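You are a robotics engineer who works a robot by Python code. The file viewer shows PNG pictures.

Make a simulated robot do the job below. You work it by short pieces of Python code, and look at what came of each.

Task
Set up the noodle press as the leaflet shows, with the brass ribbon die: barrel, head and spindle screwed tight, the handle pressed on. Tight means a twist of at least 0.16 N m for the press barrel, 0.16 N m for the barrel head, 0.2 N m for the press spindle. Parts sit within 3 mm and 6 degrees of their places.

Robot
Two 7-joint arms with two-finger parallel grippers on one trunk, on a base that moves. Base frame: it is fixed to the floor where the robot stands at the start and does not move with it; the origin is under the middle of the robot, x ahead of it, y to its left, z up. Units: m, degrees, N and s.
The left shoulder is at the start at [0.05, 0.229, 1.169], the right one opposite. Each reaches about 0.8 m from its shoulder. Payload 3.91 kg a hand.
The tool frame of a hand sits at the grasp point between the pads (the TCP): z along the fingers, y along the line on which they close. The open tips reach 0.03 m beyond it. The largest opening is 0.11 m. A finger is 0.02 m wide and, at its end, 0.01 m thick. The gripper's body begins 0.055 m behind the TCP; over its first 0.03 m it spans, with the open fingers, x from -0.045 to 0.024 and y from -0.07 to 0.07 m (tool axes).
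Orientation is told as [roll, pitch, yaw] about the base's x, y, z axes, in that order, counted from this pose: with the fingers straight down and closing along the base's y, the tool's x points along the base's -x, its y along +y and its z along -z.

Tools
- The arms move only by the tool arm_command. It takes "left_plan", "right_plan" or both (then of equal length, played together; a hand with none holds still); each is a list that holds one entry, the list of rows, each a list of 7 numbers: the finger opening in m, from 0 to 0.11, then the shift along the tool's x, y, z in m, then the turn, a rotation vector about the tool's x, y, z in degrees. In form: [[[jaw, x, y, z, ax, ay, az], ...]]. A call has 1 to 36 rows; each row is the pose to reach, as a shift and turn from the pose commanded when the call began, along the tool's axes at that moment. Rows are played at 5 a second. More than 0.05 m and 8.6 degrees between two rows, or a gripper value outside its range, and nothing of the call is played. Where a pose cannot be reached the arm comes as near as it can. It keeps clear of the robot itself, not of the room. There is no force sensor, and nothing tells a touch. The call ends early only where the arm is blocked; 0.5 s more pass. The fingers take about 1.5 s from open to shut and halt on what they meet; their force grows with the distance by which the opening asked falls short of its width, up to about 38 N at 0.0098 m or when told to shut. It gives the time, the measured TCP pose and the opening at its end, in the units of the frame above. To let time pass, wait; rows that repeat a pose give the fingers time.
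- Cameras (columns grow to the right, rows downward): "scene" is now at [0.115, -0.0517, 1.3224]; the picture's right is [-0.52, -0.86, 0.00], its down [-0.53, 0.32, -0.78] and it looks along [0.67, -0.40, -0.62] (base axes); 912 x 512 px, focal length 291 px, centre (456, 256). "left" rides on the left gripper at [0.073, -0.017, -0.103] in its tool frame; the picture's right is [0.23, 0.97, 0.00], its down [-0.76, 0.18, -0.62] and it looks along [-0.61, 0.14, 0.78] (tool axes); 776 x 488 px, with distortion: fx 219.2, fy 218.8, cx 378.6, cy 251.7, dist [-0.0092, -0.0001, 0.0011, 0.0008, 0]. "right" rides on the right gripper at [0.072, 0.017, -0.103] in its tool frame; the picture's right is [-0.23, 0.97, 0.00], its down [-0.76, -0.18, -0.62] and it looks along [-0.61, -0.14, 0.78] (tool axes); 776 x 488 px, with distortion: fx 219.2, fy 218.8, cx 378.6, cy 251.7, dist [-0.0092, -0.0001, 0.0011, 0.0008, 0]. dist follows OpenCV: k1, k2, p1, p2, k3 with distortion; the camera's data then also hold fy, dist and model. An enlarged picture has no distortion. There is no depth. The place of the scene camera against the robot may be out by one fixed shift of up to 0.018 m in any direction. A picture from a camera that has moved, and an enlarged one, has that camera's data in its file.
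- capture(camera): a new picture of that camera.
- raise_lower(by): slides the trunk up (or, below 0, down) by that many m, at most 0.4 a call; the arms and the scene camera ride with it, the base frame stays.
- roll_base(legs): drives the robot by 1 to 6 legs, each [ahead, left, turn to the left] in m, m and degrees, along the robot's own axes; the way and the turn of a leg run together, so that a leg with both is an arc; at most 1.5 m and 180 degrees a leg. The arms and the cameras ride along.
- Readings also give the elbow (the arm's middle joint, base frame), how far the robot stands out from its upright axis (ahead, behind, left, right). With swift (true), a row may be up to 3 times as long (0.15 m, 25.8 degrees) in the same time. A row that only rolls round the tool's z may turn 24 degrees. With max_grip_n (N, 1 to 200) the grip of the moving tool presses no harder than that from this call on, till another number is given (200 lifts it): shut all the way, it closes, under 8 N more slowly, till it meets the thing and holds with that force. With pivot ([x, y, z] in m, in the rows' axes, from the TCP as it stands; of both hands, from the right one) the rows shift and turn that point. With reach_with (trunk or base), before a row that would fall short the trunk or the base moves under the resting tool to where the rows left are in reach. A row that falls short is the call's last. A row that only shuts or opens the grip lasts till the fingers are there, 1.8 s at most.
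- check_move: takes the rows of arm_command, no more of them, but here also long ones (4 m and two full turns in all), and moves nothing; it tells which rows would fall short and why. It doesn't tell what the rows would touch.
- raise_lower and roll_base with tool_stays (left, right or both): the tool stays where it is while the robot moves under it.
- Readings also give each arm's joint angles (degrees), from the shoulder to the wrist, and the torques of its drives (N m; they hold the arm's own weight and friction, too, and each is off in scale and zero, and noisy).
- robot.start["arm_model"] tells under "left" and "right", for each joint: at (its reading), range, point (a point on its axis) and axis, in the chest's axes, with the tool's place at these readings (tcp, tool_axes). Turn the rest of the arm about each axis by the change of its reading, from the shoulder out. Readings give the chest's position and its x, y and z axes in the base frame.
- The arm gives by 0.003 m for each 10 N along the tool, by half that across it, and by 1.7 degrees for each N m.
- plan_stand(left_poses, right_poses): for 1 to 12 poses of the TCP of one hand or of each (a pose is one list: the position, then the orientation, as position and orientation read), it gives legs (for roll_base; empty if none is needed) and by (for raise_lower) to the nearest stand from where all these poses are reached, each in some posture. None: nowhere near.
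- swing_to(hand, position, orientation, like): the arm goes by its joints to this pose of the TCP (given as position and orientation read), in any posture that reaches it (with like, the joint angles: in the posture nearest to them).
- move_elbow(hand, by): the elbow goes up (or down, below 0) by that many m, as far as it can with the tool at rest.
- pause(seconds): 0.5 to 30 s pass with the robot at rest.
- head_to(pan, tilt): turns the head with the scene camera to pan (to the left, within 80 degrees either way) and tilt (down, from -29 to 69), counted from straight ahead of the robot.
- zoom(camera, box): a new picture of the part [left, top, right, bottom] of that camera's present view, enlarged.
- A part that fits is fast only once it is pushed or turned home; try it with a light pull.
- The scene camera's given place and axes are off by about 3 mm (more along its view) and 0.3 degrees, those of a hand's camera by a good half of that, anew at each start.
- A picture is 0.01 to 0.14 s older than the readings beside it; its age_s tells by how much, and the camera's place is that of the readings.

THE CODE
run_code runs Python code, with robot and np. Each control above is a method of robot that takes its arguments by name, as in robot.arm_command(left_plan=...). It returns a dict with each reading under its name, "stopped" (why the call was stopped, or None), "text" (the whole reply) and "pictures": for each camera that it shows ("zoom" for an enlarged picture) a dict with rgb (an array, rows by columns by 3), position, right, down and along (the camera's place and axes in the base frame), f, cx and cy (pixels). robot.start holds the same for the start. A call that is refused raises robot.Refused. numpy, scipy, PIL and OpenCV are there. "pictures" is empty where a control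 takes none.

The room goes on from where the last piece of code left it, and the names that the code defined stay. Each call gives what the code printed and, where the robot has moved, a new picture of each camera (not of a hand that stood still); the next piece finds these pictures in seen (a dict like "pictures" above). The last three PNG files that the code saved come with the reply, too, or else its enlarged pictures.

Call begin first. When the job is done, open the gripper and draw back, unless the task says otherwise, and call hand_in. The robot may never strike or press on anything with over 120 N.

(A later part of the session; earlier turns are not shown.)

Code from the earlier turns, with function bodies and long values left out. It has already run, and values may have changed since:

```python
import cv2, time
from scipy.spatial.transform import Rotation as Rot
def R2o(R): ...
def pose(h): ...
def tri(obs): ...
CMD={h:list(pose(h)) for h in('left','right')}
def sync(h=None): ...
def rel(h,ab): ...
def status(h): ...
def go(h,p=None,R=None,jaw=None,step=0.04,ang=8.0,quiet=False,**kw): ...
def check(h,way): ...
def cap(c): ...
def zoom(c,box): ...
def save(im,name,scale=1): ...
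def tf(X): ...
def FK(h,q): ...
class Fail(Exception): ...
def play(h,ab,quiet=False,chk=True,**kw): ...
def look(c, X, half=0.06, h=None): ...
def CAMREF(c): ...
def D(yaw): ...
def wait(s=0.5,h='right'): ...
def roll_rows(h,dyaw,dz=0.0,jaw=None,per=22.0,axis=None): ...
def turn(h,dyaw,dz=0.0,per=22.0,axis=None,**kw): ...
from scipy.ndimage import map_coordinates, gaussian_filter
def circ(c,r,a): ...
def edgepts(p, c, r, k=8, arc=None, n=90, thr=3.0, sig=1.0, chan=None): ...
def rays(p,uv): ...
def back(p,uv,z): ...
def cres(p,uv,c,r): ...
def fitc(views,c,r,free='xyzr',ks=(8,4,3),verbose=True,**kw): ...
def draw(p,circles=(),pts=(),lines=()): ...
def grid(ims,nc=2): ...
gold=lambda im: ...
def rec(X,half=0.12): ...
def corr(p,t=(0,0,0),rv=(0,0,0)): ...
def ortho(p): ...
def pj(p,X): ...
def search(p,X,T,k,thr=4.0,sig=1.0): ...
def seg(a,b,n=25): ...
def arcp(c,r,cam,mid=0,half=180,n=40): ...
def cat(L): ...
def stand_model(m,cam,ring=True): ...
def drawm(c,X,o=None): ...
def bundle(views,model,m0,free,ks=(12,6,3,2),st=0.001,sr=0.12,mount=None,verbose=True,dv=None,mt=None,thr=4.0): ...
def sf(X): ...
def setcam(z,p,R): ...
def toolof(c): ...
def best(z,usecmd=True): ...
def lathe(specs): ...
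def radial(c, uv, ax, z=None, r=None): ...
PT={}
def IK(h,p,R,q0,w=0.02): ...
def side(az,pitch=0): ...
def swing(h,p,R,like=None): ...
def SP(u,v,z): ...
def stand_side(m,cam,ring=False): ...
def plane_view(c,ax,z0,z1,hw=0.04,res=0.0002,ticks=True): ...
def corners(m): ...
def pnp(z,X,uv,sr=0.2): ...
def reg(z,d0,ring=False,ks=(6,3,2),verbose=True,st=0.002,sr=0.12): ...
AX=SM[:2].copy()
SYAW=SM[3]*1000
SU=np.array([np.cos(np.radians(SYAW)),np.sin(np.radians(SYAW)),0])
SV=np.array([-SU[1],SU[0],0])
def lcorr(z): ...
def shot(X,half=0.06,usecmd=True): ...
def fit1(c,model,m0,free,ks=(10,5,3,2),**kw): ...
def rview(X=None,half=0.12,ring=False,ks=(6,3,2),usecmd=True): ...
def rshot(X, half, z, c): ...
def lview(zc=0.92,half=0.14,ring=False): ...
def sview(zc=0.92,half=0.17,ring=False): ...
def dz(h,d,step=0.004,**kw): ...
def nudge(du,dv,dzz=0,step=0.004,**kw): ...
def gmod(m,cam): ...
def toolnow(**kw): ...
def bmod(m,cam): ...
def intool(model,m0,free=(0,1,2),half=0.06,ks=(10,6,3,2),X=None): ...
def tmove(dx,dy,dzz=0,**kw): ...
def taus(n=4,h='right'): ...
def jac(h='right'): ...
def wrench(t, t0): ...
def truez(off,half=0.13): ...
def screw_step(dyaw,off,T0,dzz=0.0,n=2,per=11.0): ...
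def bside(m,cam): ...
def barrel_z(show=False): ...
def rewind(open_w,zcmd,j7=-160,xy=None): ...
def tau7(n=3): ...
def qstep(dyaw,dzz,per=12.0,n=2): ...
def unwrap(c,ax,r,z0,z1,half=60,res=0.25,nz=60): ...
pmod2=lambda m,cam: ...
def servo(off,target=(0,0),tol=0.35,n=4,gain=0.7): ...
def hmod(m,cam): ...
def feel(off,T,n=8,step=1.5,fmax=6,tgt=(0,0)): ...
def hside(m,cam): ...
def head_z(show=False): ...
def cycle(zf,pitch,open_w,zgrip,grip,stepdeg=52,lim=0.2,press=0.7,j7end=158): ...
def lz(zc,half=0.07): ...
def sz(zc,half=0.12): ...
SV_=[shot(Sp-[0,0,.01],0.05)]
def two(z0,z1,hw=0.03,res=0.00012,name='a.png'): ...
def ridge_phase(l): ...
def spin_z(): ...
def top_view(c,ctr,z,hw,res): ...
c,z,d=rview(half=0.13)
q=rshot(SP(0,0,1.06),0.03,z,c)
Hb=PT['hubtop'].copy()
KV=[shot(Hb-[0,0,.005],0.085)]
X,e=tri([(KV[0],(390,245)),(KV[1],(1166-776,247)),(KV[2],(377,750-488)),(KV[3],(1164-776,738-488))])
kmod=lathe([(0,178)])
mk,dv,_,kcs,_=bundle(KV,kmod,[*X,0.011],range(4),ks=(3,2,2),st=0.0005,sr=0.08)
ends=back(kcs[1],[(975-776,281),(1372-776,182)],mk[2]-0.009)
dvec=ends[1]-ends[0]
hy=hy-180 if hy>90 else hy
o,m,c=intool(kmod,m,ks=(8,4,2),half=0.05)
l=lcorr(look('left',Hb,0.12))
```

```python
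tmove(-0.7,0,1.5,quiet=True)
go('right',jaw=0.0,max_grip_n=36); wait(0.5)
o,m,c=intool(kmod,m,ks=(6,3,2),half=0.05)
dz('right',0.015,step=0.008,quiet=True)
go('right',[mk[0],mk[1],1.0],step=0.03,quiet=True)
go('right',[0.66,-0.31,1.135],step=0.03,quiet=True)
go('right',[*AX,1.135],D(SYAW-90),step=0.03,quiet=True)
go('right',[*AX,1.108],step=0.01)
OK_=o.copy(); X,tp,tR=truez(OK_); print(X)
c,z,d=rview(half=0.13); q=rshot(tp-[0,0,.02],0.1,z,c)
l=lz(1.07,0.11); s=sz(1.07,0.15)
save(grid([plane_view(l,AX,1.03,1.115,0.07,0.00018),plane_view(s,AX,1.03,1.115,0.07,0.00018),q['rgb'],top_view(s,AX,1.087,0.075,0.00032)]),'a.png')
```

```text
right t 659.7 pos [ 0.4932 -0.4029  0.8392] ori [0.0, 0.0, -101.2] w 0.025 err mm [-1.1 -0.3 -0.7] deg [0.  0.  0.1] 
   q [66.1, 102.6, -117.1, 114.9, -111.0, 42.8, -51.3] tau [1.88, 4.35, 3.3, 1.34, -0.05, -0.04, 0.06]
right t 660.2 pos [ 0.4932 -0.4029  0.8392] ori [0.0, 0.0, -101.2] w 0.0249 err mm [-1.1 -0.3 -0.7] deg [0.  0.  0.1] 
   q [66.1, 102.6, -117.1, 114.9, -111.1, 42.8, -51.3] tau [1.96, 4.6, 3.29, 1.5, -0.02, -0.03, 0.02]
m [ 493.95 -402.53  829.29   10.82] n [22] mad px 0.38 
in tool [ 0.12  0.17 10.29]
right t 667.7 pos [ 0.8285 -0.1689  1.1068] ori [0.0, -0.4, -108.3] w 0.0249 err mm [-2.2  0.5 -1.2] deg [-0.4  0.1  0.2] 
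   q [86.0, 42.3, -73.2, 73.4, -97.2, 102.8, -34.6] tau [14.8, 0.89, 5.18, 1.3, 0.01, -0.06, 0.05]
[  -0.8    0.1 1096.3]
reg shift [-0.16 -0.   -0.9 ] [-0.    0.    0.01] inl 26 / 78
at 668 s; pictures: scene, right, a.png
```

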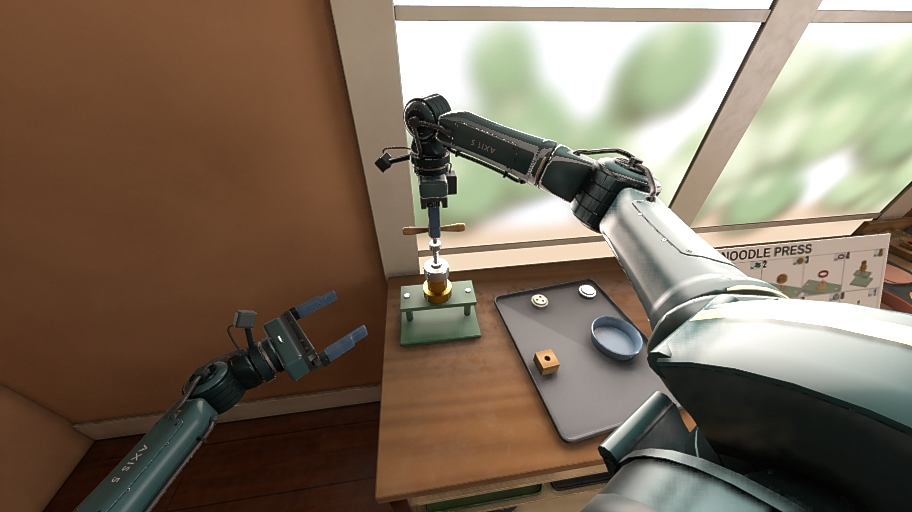

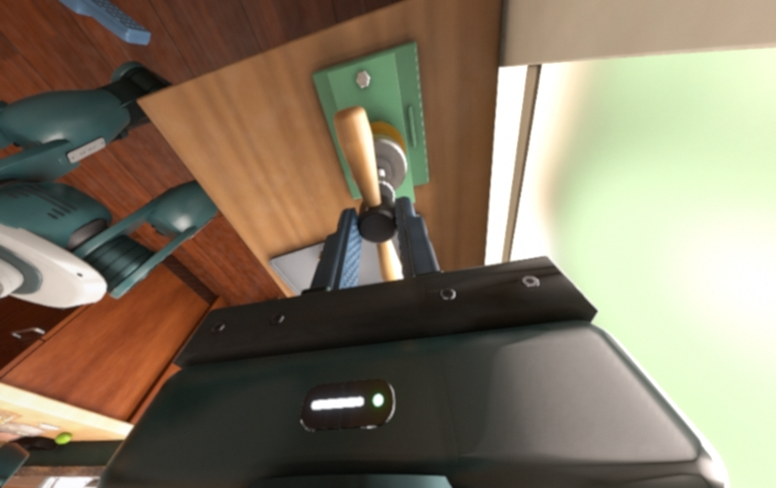

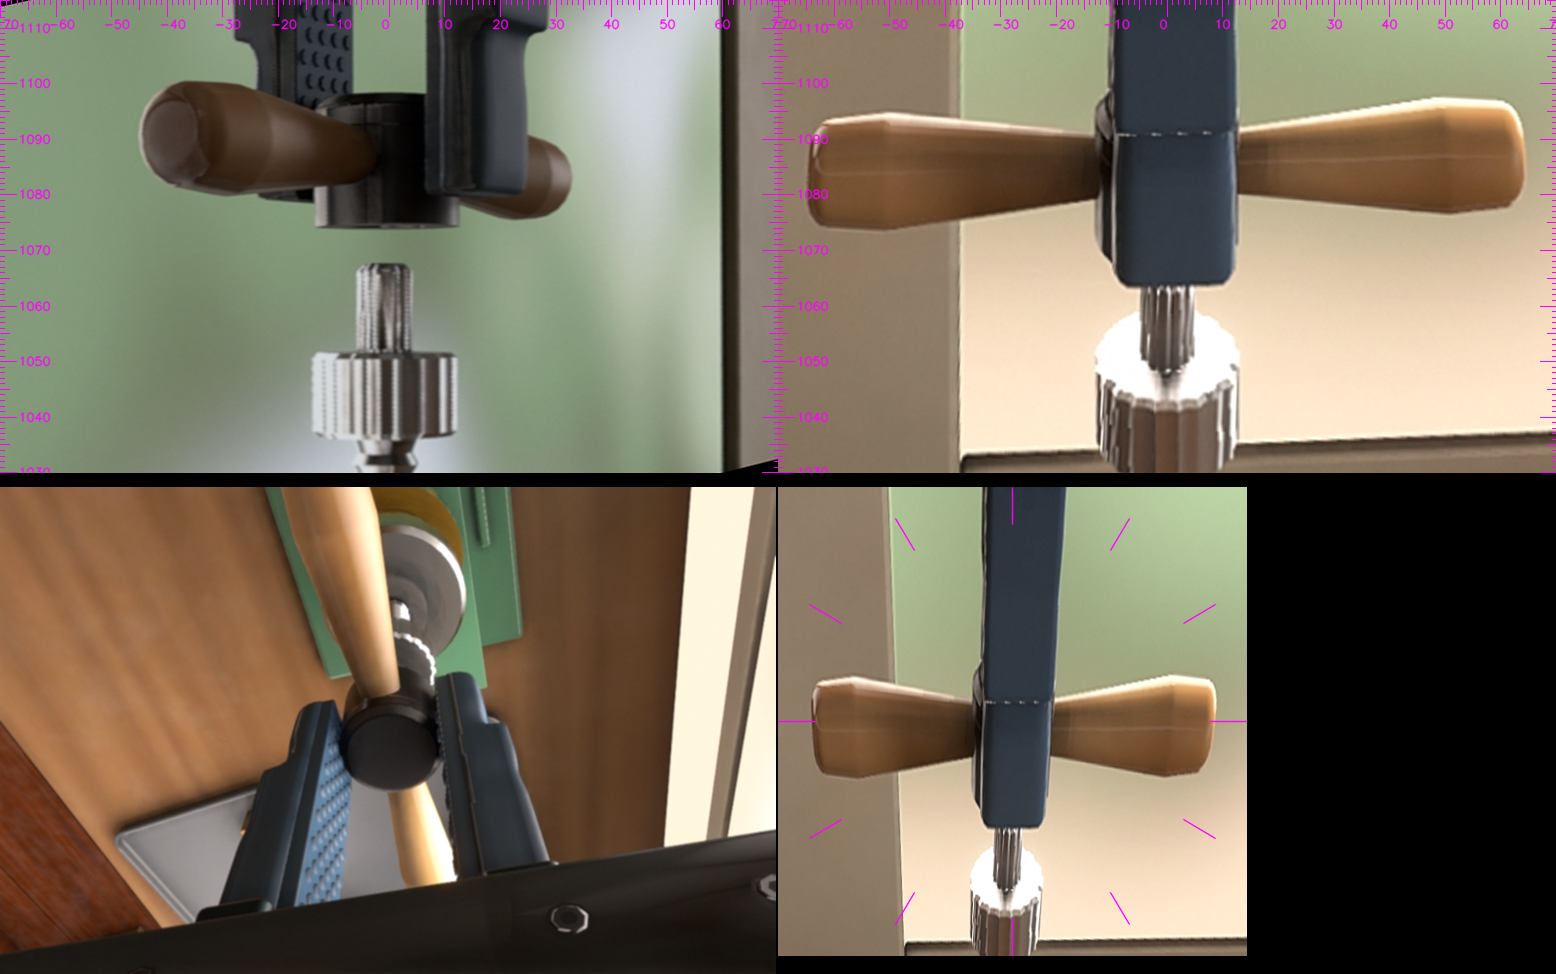

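```python
ZK=[1.0742]
def kside(m,cam): return cat([arcp(m[:3],0.0129,cam,-55,22,14),arcp(m[:3],0.0129,cam,50,18,10)])
def hub_z(exp=0.0):
    l=lz(1.065,0.07)
    im=plane_view(l,AX,1.045,1.085,0.014,0.0001,ticks=False).astype(float).mean(2)
    pr=im[:,25:70].mean(1); zz=1085-np.arange(len(pr))*0.1
    g=np.gradient(gaussian_filter(pr,1.5)); w=(zz<ZK[-1]*1000+1.5)&(zz>ZK[-1]*1000-exp-2.5)
    z=zz[w][np.argmax(g[w])]; ZK.append(z/1000); return round(z,1)
nudge(0.6,0,-4,quiet=True); print(hub_z(4))
l,s=two(1.03,1.10,name='b.png')
T3=taus(6); print(T3); status('right')
```

```text
1069.8
[14.9217  0.5267  5.1883  1.2417 -0.0067  0.0033  0.055 ]
right t 671.6 pos [ 0.8289 -0.1703  1.1029] ori [0.0, -0.3, -108.3] w 0.0249 err mm [-2.4 -0.8 -1.1] deg [-0.3  0.1  0.2] 
   q [85.6, 42.5, -73.3, 73.4, -97.4, 102.3, -34.7] tau [14.73, 0.37, 5.31, 1.27, 0.0, 0.0, 0.04]
at 672 s; pictures: scene, right, b.png
```

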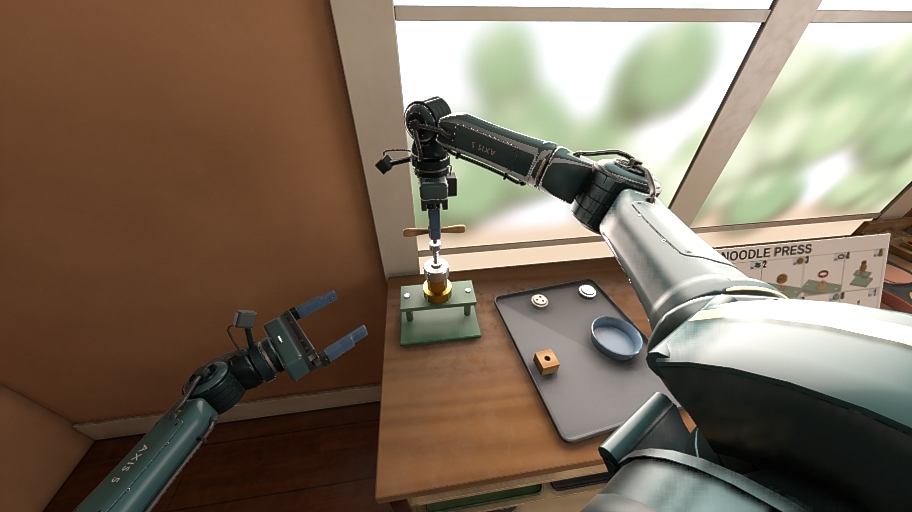

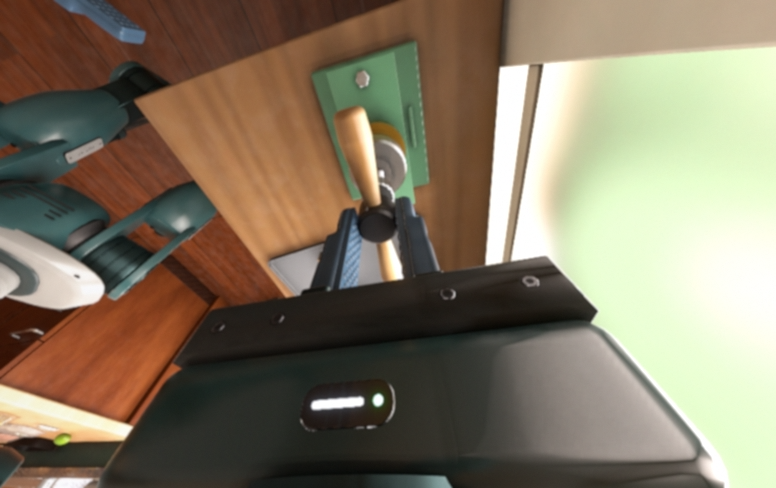

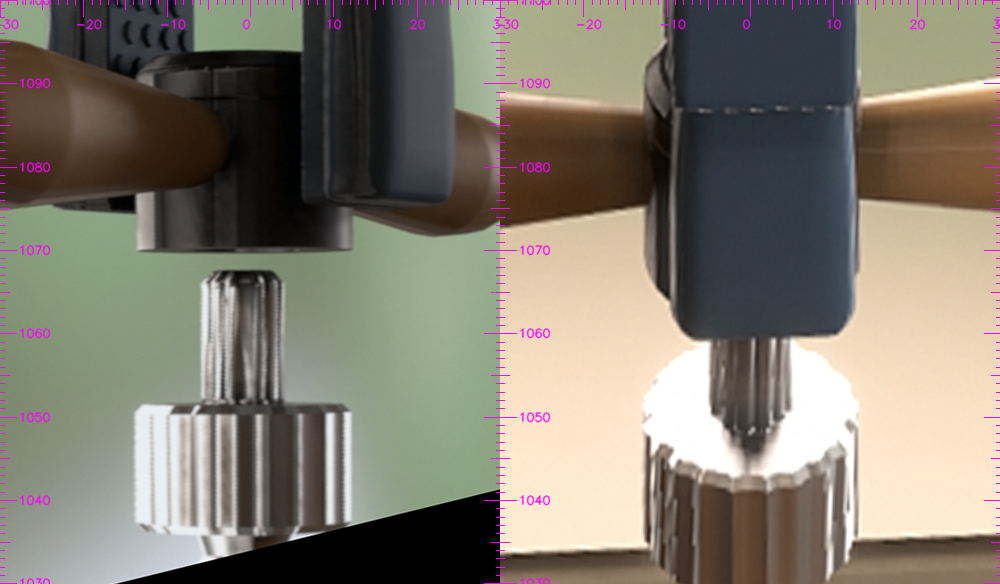

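```python
for i in range(14):
    nudge(0,0,-2,quiet=True); z=hub_z(2); w=wrench(taus(3),T3); p,R=pose('right')
    print('cmd %.1f read %.1f hub %.1f'%(CMD['right'][0][2]*1000,p[2]*1000,z),'F',np.round(w,2))
    if w[2]<-14 or z<1052.3: break
l,s=two(1.03,1.10)
```

```text
cmd 1102.0 read 1101.6 hub 1068.5 F [ 0.7   0.22  0.03 -0.04  0.15 -0.  ]
cmd 1100.0 read 1099.8 hub 1066.4 F [ 0.44  0.33  0.02 -0.05  0.08  0.  ]
cmd 1098.0 read 1097.6 hub 1064.2 F [-0.23 -0.17 -0.17  0.04 -0.06 -0.01]
cmd 1096.0 read 1095.1 hub 1062.2 F [-0.14 -0.19  0.16  0.05 -0.02  0.02]
cmd 1094.0 read 1095.1 hub 1060.7 F [-0.14 -0.13 -0.15  0.01 -0.02  0.01]
cmd 1092.0 read 1092.2 hub 1058.5 F [-0.69 -0.1  -0.04  0.04 -0.12  0.01]
cmd 1090.0 read 1090.1 hub 1056.9 F [-0.42 -0.11 -0.12  0.02 -0.07  0.02]
cmd 1088.0 read 1088.3 hub 1054.6 F [-0.98 -0.25 -0.07  0.06 -0.18  0.  ]
cmd 1086.0 read 1087.2 hub 1052.5 F [-1.12 -0.47 -0.18  0.13 -0.2   0.01]
cmd 1084.0 read 1084.8 hub 1050.5 F [-0.94 -0.32 -2.91  0.04 -0.15  0.01]
at 692 s; pictures: scene, right, a.png
```

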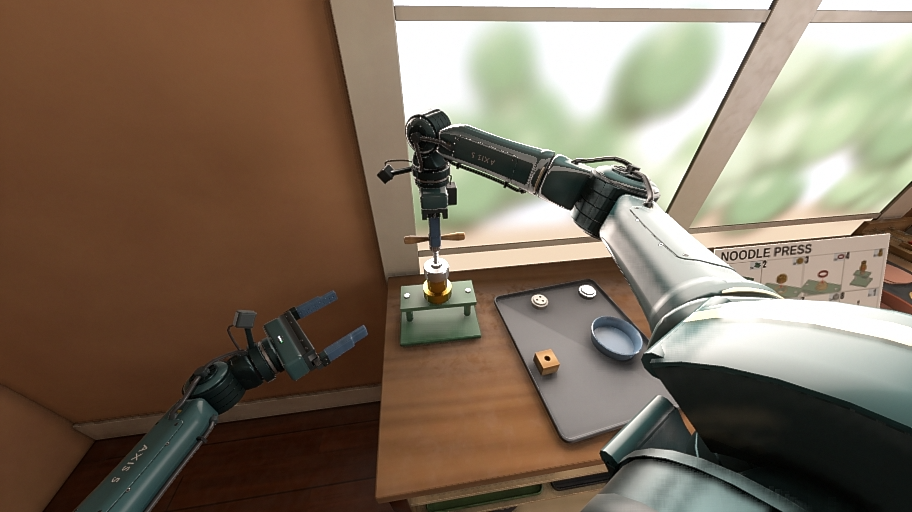

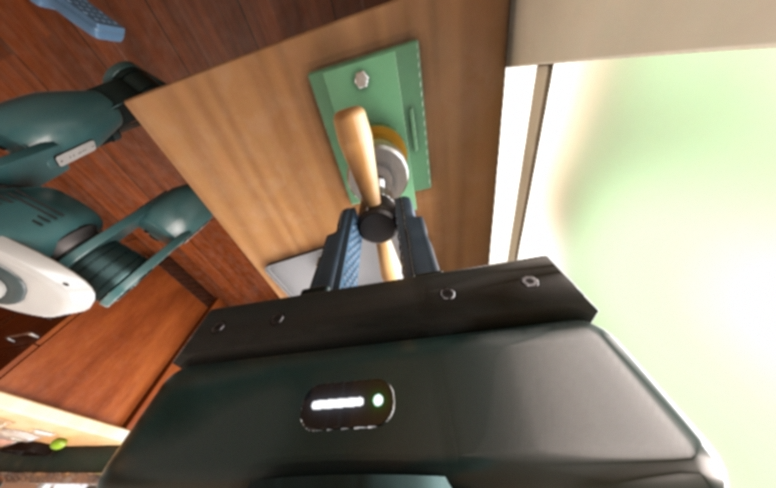

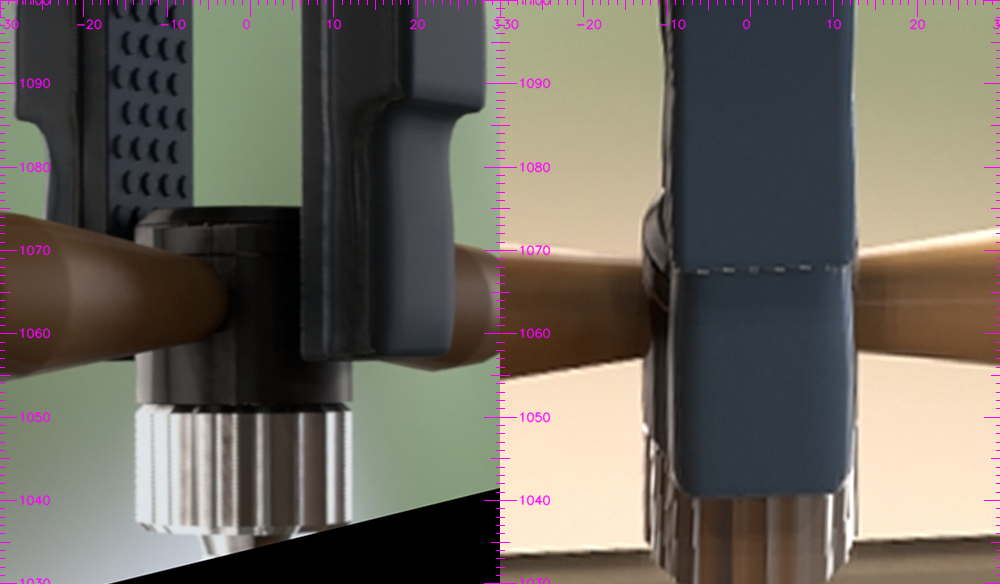

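```python
def hub_top():
    l=lz(1.065,0.07)
    im=plane_view(l,AX,1.068,1.090,0.006,0.0001,ticks=False).astype(float).mean(2)
    pr=im[:,20:90].mean(1); zz=1090-np.arange(len(pr))*0.1
    g=np.gradient(gaussian_filter(pr,1.5)); return round(zz[np.argmin(g)],1)
print('top',hub_top()); z0=CMD['right'][0][2]
for i in range(6):
    nudge(0,0,-2,quiet=True); w=wrench(taus(3),T3); p,R=pose('right')
    print('cmd %.1f read %.1f top %.1f'%(CMD['right'][0][2]*1000,p[2]*1000,hub_top()),'F',np.round(w,2))
    if w[2]<-24: break
go('right',[*CMD['right'][0][:2],1.085],step=0.003,quiet=True)
for i in range(4):
    nudge(0,0,1.2,quiet=True); w=wrench(taus(3),T3); p,R=pose('right'); ht=hub_top()
    print('pull cmd %.1f read %.1f top %.1f'%(CMD['right'][0][2]*1000,p[2]*1000,ht),'F',np.round(w,2))
    if w[2]>4.5 or ht>1077: break
l,s=two(1.03,1.10)
```

```text
top 1075.3
cmd 1082.0 read 1084.8 top 1075.3 F [-0.86  0.18 -6.02  0.04 -0.12 -0.  ]
cmd 1080.0 read 1084.8 top 1075.3 F [-1.6   0.55 -9.37  0.08 -0.26 -0.02]
cmd 1078.0 read 1084.7 top 1075.2 F [ -2.17   0.47 -12.56   0.19  -0.37  -0.02]
cmd 1076.0 read 1084.6 top 1075.2 F [ -3.06  -0.54 -15.69   0.15  -0.37   0.01]
cmd 1074.0 read 1085.1 top 1075.2 F [ -1.92   0.88 -18.23   0.19  -0.35  -0.01]
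cmd 1072.0 read 1084.0 top 1075.2 F [ -2.91  -0.09 -18.57   0.08  -0.38  -0.  ]
pull cmd 1086.2 read 1086.8 top 1078.3 F [ 0.33 -0.12 -0.53  0.03  0.09 -0.  ]
at 707 s; pictures: scene, a.png
```

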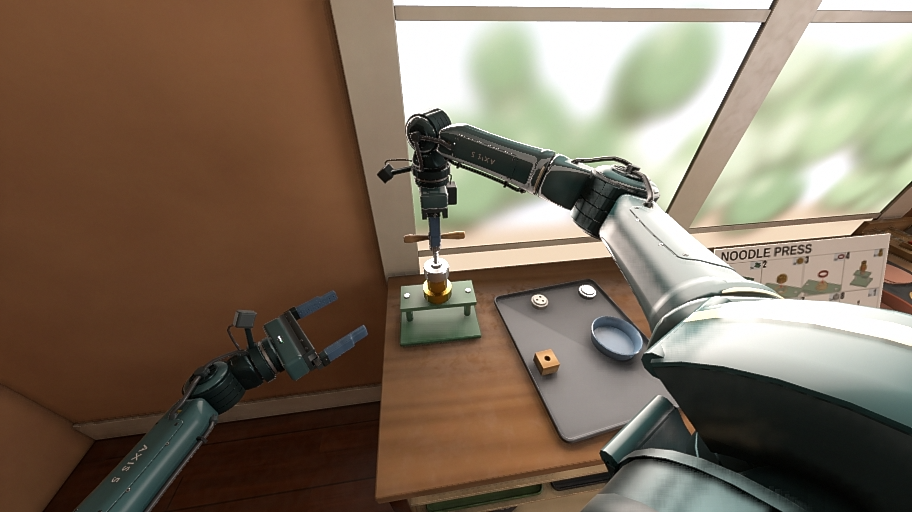

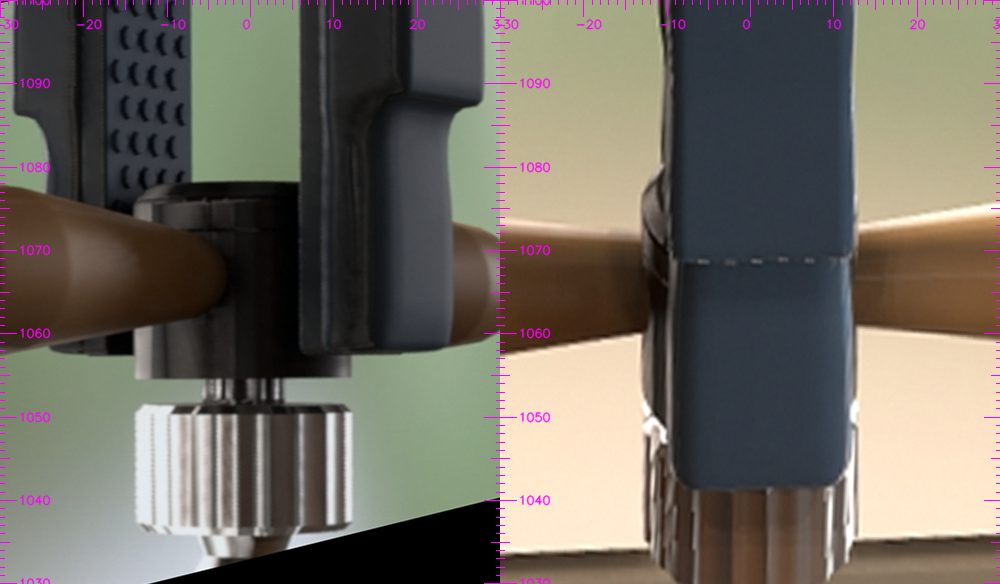

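```python
def rep(tag):
    w=wrench(taus(4),T3); p,R=pose('right'); ht=hub_top()
    print(tag,'cmd %.1f read %.1f top %.1f'%(CMD['right'][0][2]*1000,p[2]*1000,ht),'F',np.round(w,2)); return w,ht
for d in (-2,-0.7,-0.7,-0.7,-3,-3):
    nudge(0,0,d,quiet=True); rep('push')
nudge(0,0,4.5,quiet=True); rep('back')
for i in range(12):
    nudge(0,0,0.6,quiet=True); w,ht=rep('pull')
    if w[2]>4.5 or ht>1076.2: break
```

```text
push cmd 1084.2 read 1085.3 top 1076.1 F [-0.7  -0.32 -0.04  0.08 -0.12  0.01]
push cmd 1083.5 read 1085.3 top 1076.1 F [-1.44 -0.62 -0.15  0.13 -0.25  0.02]
push cmd 1082.8 read 1083.4 top 1075.1 F [-0.63 -0.33 -0.21  0.01 -0.11 -0.  ]
push cmd 1082.1 read 1083.4 top 1075.1 F [-0.68 -0.39 -0.16  0.03 -0.1   0.  ]
push cmd 1079.1 read 1083.3 top 1075.0 F [-0.41 -0.08 -4.97  0.09 -0.08  0.01]
push cmd 1076.1 read 1083.3 top 1075.1 F [ -0.19   0.64 -10.06   0.08  -0.11   0.01]
back cmd 1080.6 read 1083.3 top 1075.1 F [-0.65 -0.24 -3.52  0.09 -0.15  0.01]
pull cmd 1081.2 read 1083.3 top 1075.0 F [-1.11 -0.24 -3.45  0.08 -0.22  0.01]
pull cmd 1081.8 read 1083.3 top 1075.1 F [-0.97 -0.08 -2.85  0.09 -0.09  0.02]
pull cmd 1082.4 read 1083.3 top 1075.2 F [-0.43 -0.23 -0.46  0.07 -0.07  0.01]
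pull cmd 1083.0 read 1083.3 top 1075.2 F [-0.37 -0.47 -0.56  0.09 -0.08  0.02]
pull cmd 1083.6 read 1084.6 top 1076.1 F [-0.76 -0.37  0.01  0.1  -0.15 -0.  ]
pull cmd 1084.2 read 1083.4 top 1077.0 F [ 0.24 -0.03  0.14  0.01  0.04  0.01]
at 738 s; pictures: scene, 2574_zoom.png, 2582_zoom.png, 2584_zoom.png
```

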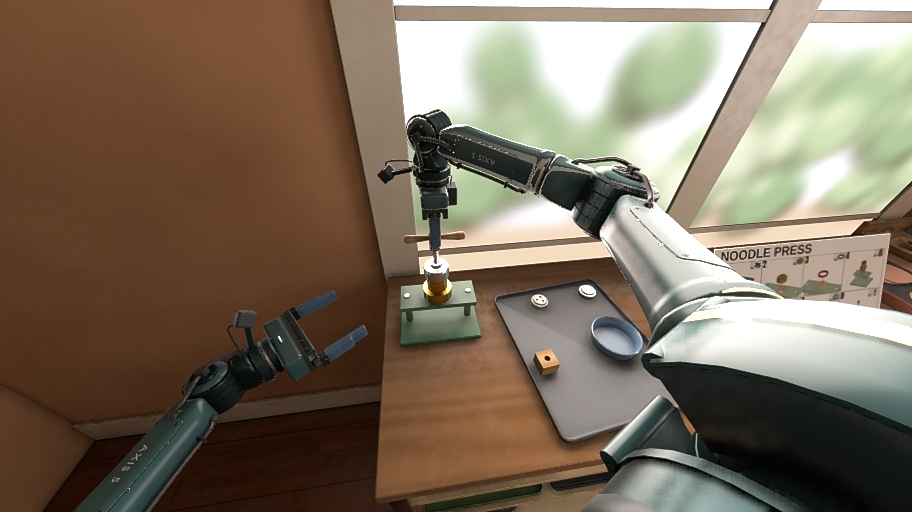

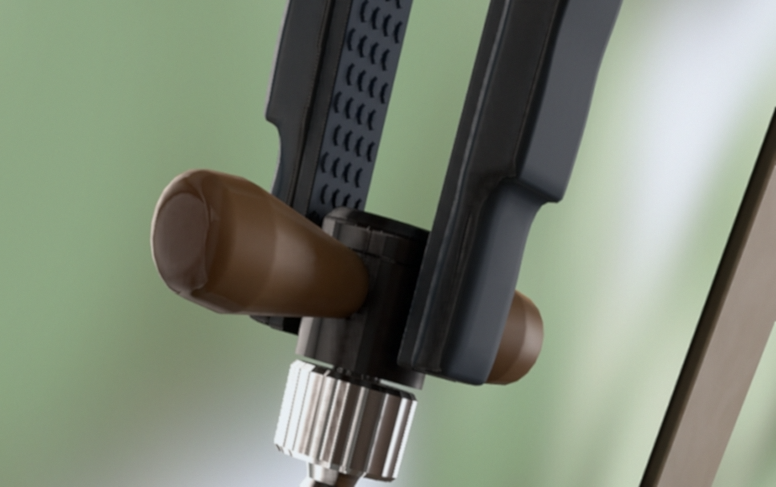

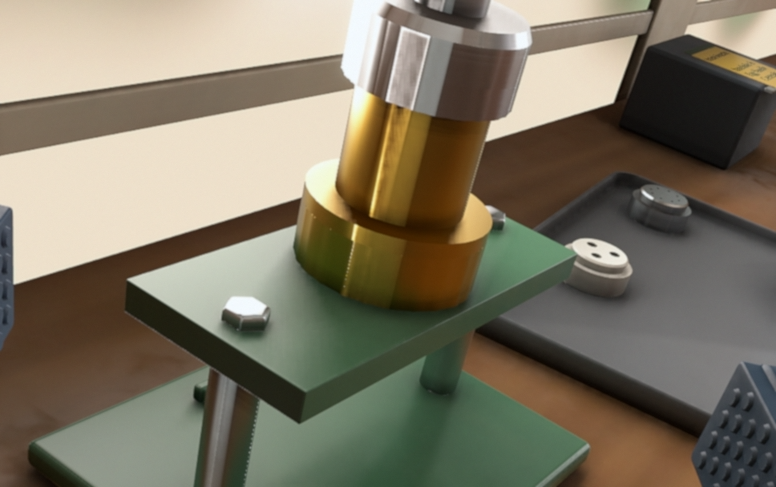

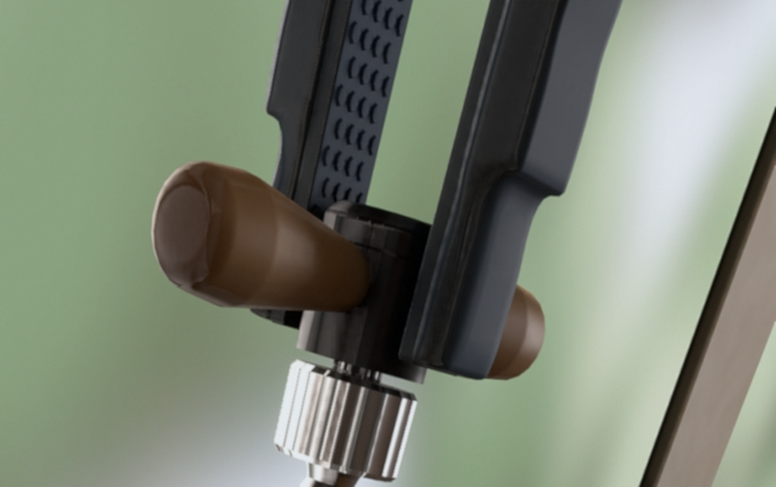

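```python
status('right')
dz('right',0.022,step=0.004,quiet=True); dz('right',0.04,step=0.015,quiet=True)
go('right',[0.72,-0.15,1.16],step=0.03,quiet=True)
lc_=cap('left')['position']; p=CMD['right'][0]; d=lc_-p; d/=np.linalg.norm(d)
want=d*0.85+np.array([0,0,-1.])*0.3; want/=np.linalg.norm(want)
ax_=np.cross([0,0,-1.],want); ang=np.arccos(-want[2]); Rt=Rot.from_rotvec(ax_/np.linalg.norm(ax_)*ang).as_matrix()@CMD['right'][1]
print(np.degrees(ang))
go('right',[0.72,-0.13,1.10],Rt,step=0.02)
p,R=pose('right'); hubb=p+R@np.array([0,0,0.032])
z1=lcorr(look('left',hubb,0.03)); z2=lcorr(look('left',hubb,0.09))
im=z1['rgb'].astype(float); im=np.clip(255*(im/255)**0.5,0,255).astype(np.uint8)
# spindle spline phase as it stood in its block
tv=top_view(SV_[1],[0.6004,-0.3327],0.8925,0.008,0.000033); tb=top_view(SV_[1],[0.6004,-0.3327],0.836,0.035,0.000145)
save(grid([im,z2['rgb'],tv,tb]),'socket.png')
```

```text
right t 737.9 pos [ 0.8317 -0.1699  1.0834] ori [-0.2, 0.1, -108.5] w 0.025 err mm [ 0.4 -0.4 -0.8] deg [ 0.2  0.2 -0. ] 
   q [83.6, 42.7, -73.6, 73.6, -97.9, 100.2, -34.8] tau [14.94, 0.29, 5.23, 1.16, 0.01, -0.01, 0.06]
54.482627884028034
right t 743.6 pos [ 0.7189 -0.1299  1.0994] ori [-15.5, 52.8, -116.5] w 0.025 err mm [-1.1  0.1 -0.6] deg [-0.1 -0.  -0.3] 
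   q [66.3, 75.2, -68.3, 106.0, -51.2, 55.6, -48.7] tau [9.69, 3.14, 5.81, 0.6, 0.51, -0.34, 0.04]
at 744 s; pictures: scene, right, left, socket.png
```

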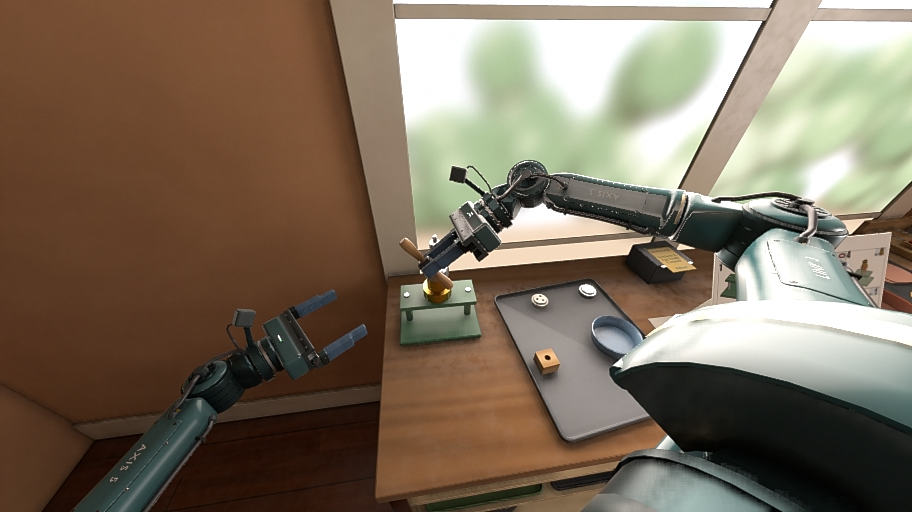

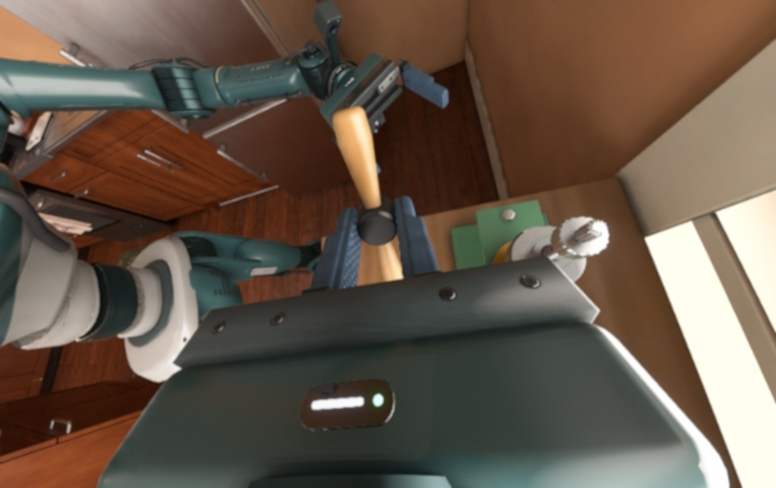

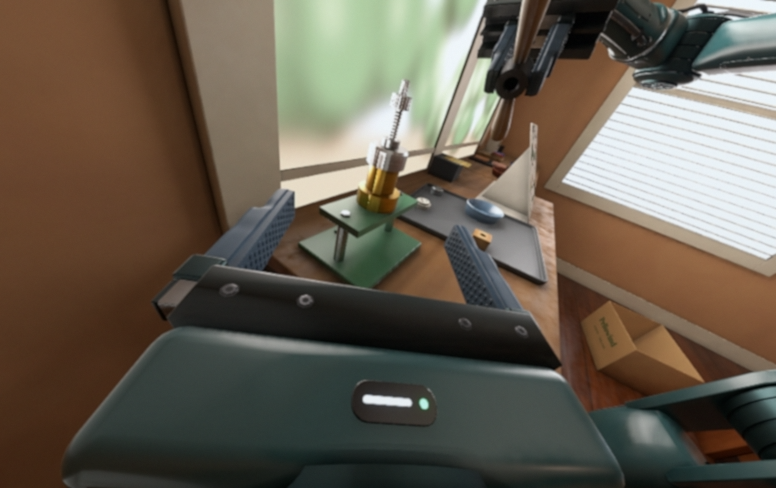

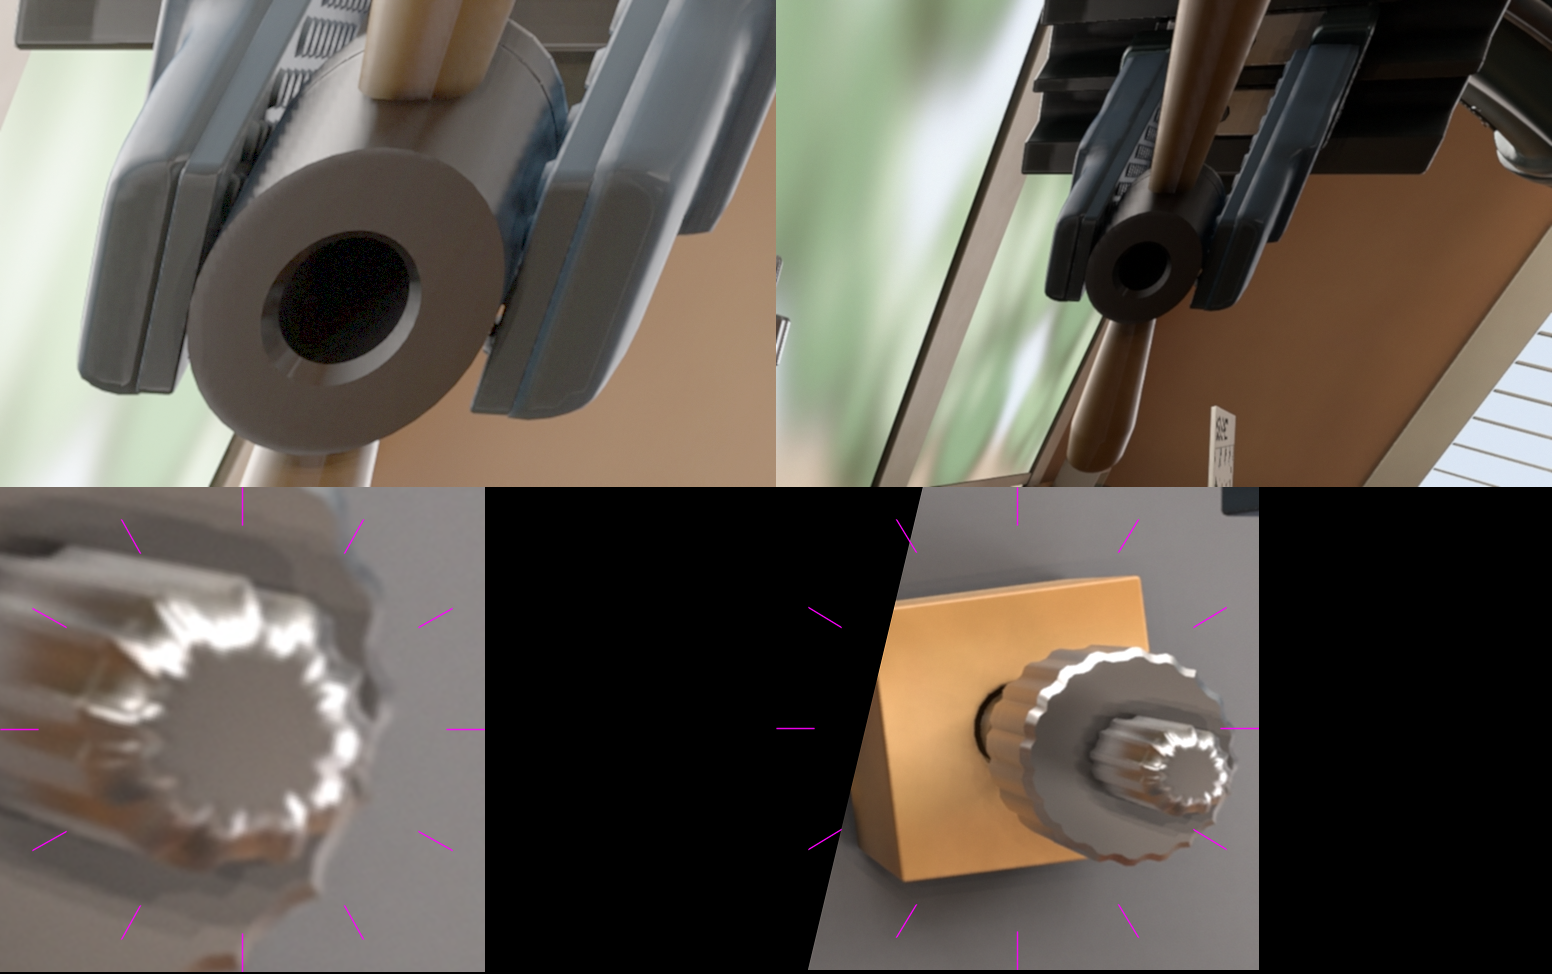

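```python
go('right',[0.72,-0.15,1.16],D(SYAW-90),step=0.02,quiet=True)
go('right',[*(AX+0.0006*SU[:2]),1.135],step=0.03,quiet=True)
go('right',[*(AX+0.0006*SU[:2]),1.102],step=0.008)
l,s=two(1.03,1.10)
```

```text
right t 748.1 pos [ 0.8298 -0.1701  1.1023] ori [0.1, -0.1, -108.5] w 0.025 err mm [-1.5 -0.6  0.3] deg [-0.1 -0.1 -0. ] 
   q [92.3, 43.3, -83.7, 73.3, -90.8, 98.1, -34.2] tau [14.86, -0.53, 5.45, 0.56, 0.01, 0.02, 0.03]
at 748 s; pictures: scene, right, left, a.png
```

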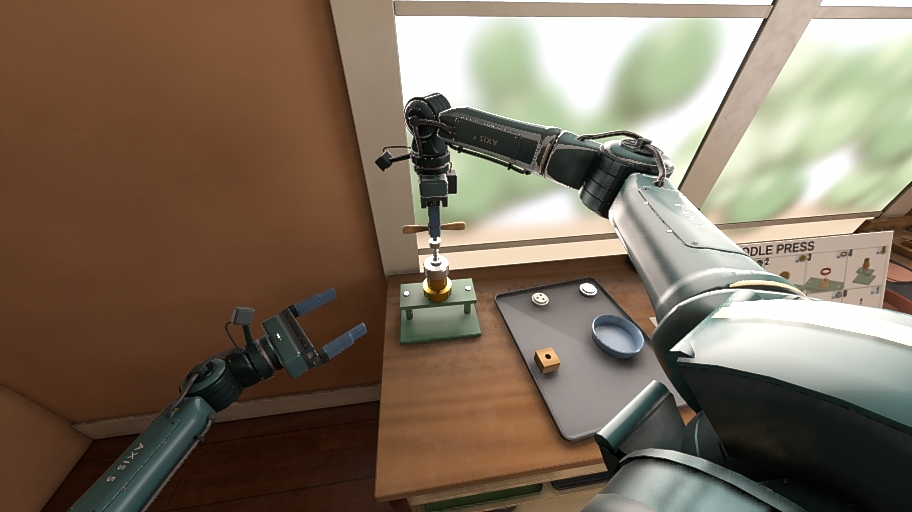

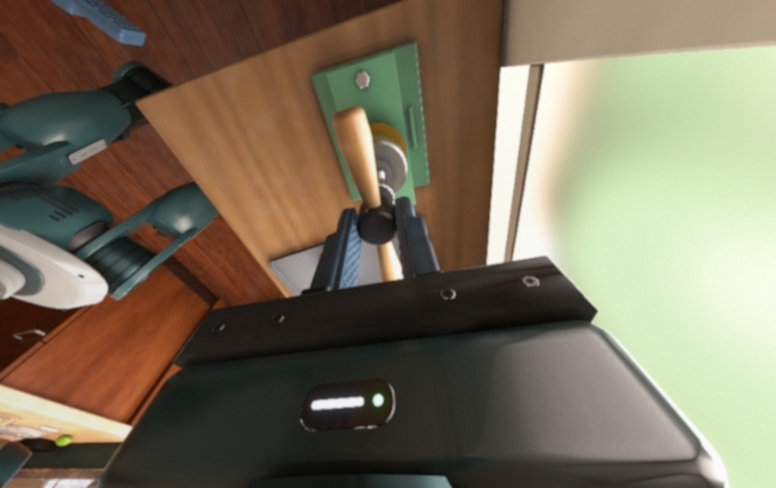

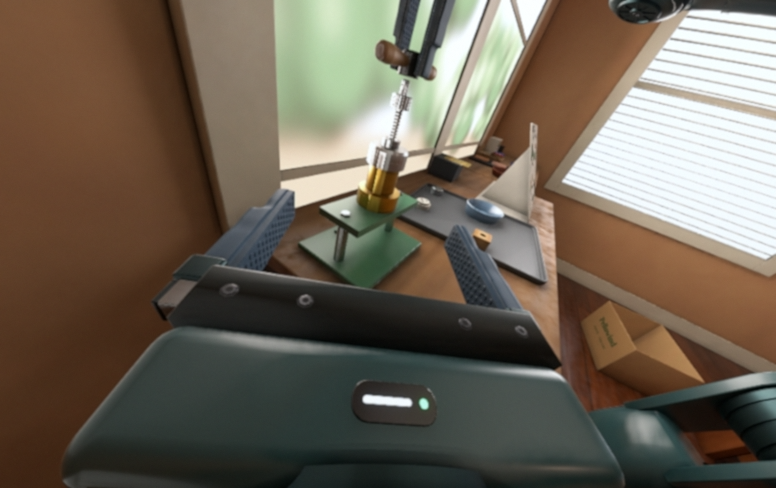

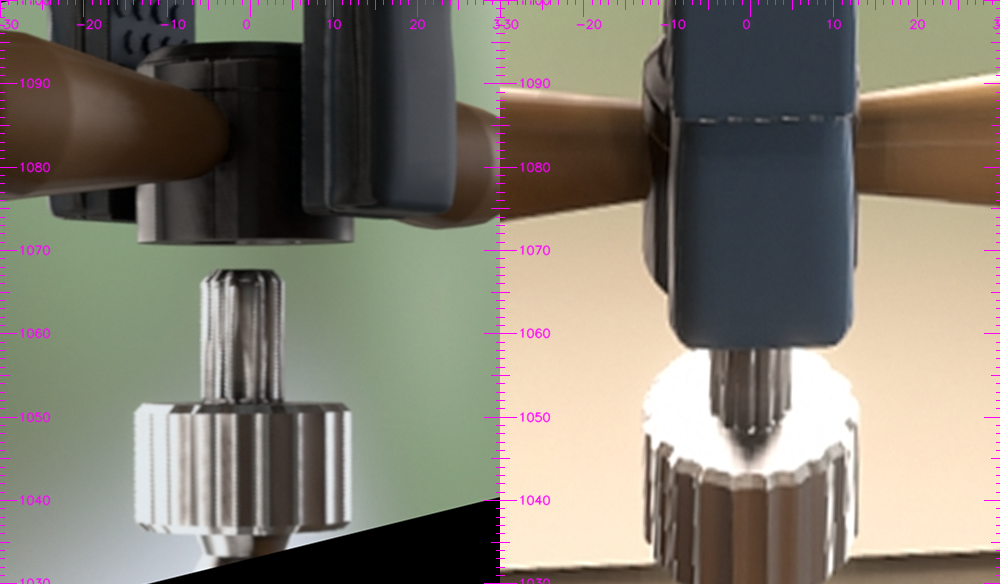

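```python
T3=taus(6)
nudge(0.2,0,-7,step=0.002,quiet=True); w=wrench(taus(3),T3); print(np.round(w,1))
assert w[2]>-3
nudge(0,0,-13,step=0.002,quiet=True); rep('seat')
go('right',jaw=0.044,quiet=True); print('top after release',hub_top())
go('right',[*(AX+0.0005*SU[:2]),1.112],step=0.008,quiet=True)
go('right',jaw=0.0,max_grip_n=15,quiet=True)
go('right',[*(AX+0.0005*SU[:2]),1.106],step=0.003)
T4=taus(6)
l,s=two(1.03,1.10,name='b.png')
def press(fmax,step=3,n=20):
    for i in range(n):
        nudge(0,0,-step,quiet=True,step=0.0015); w=wrench(taus(2),T4); p,R=pose('right')
        print('cmd %.1f read %s'%(CMD['right'][0][2]*1000,sf(p)[0]),'F',np.round(w,1))
        if w[2]<-fmax: break
press(33,n=9)
l,s=two(1.03,1.10)
```

```text
[ 0.5  0.2  0.1 -0.1  0.1 -0. ]
seat cmd 1082.0 read 1083.0 top 1075.4 F [ 0.8  -0.68 -1.39  0.03 -0.1  -0.01]
top after release 1075.4
right t 762.1 pos [ 0.83   -0.1699  1.1061] ori [0.0, 0.0, -108.4] w 0.0 err mm [-1.2 -0.4  0.1] deg [ 0.  -0.   0.1] 
   q [92.5, 43.1, -83.2, 72.9, -90.8, 98.6, -34.4] tau [14.41, 0.31, 5.2, 0.87, -0.04, -0.04, 0.07]
cmd 1103.0 read [  -0.3   -0.7 1103.1] F [ 1.1 -0.1 -0.9  0.   0.3  0. ]
cmd 1100.0 read [  -0.5   -0.7 1103.1] F [ 0.8  0.4 -5.3 -0.   0.3 -0. ]
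cmd 1097.0 read [  -0.7   -0.9 1103.1] F [ -1.8  -0.8 -10.4   0.1  -0.1  -0. ]
cmd 1094.0 read [  -0.7   -0.8 1103.1] F [  0.3   1.7 -15.1   0.1   0.1  -0. ]
cmd 1091.0 read [  -0.8   -0.7 1103.1] F [ -1.    2.  -20.3   0.2  -0.2  -0. ]
cmd 1088.0 read [  -0.7   -0.9 1103.7] F [  0.1   3.2 -26.5   0.    0.1  -0. ]
cmd 1085.0 read [  -0.7   -1.  1103.7] F [ -2.8   1.5 -29.9   0.3  -0.3  -0. ]
cmd 1082.0 read [  -0.7   -1.  1103.7] F [  0.8   2.1 -34.2   0.1  -0.1  -0. ]
at 778 s; pictures: scene, right, left, b.png, a.png
```

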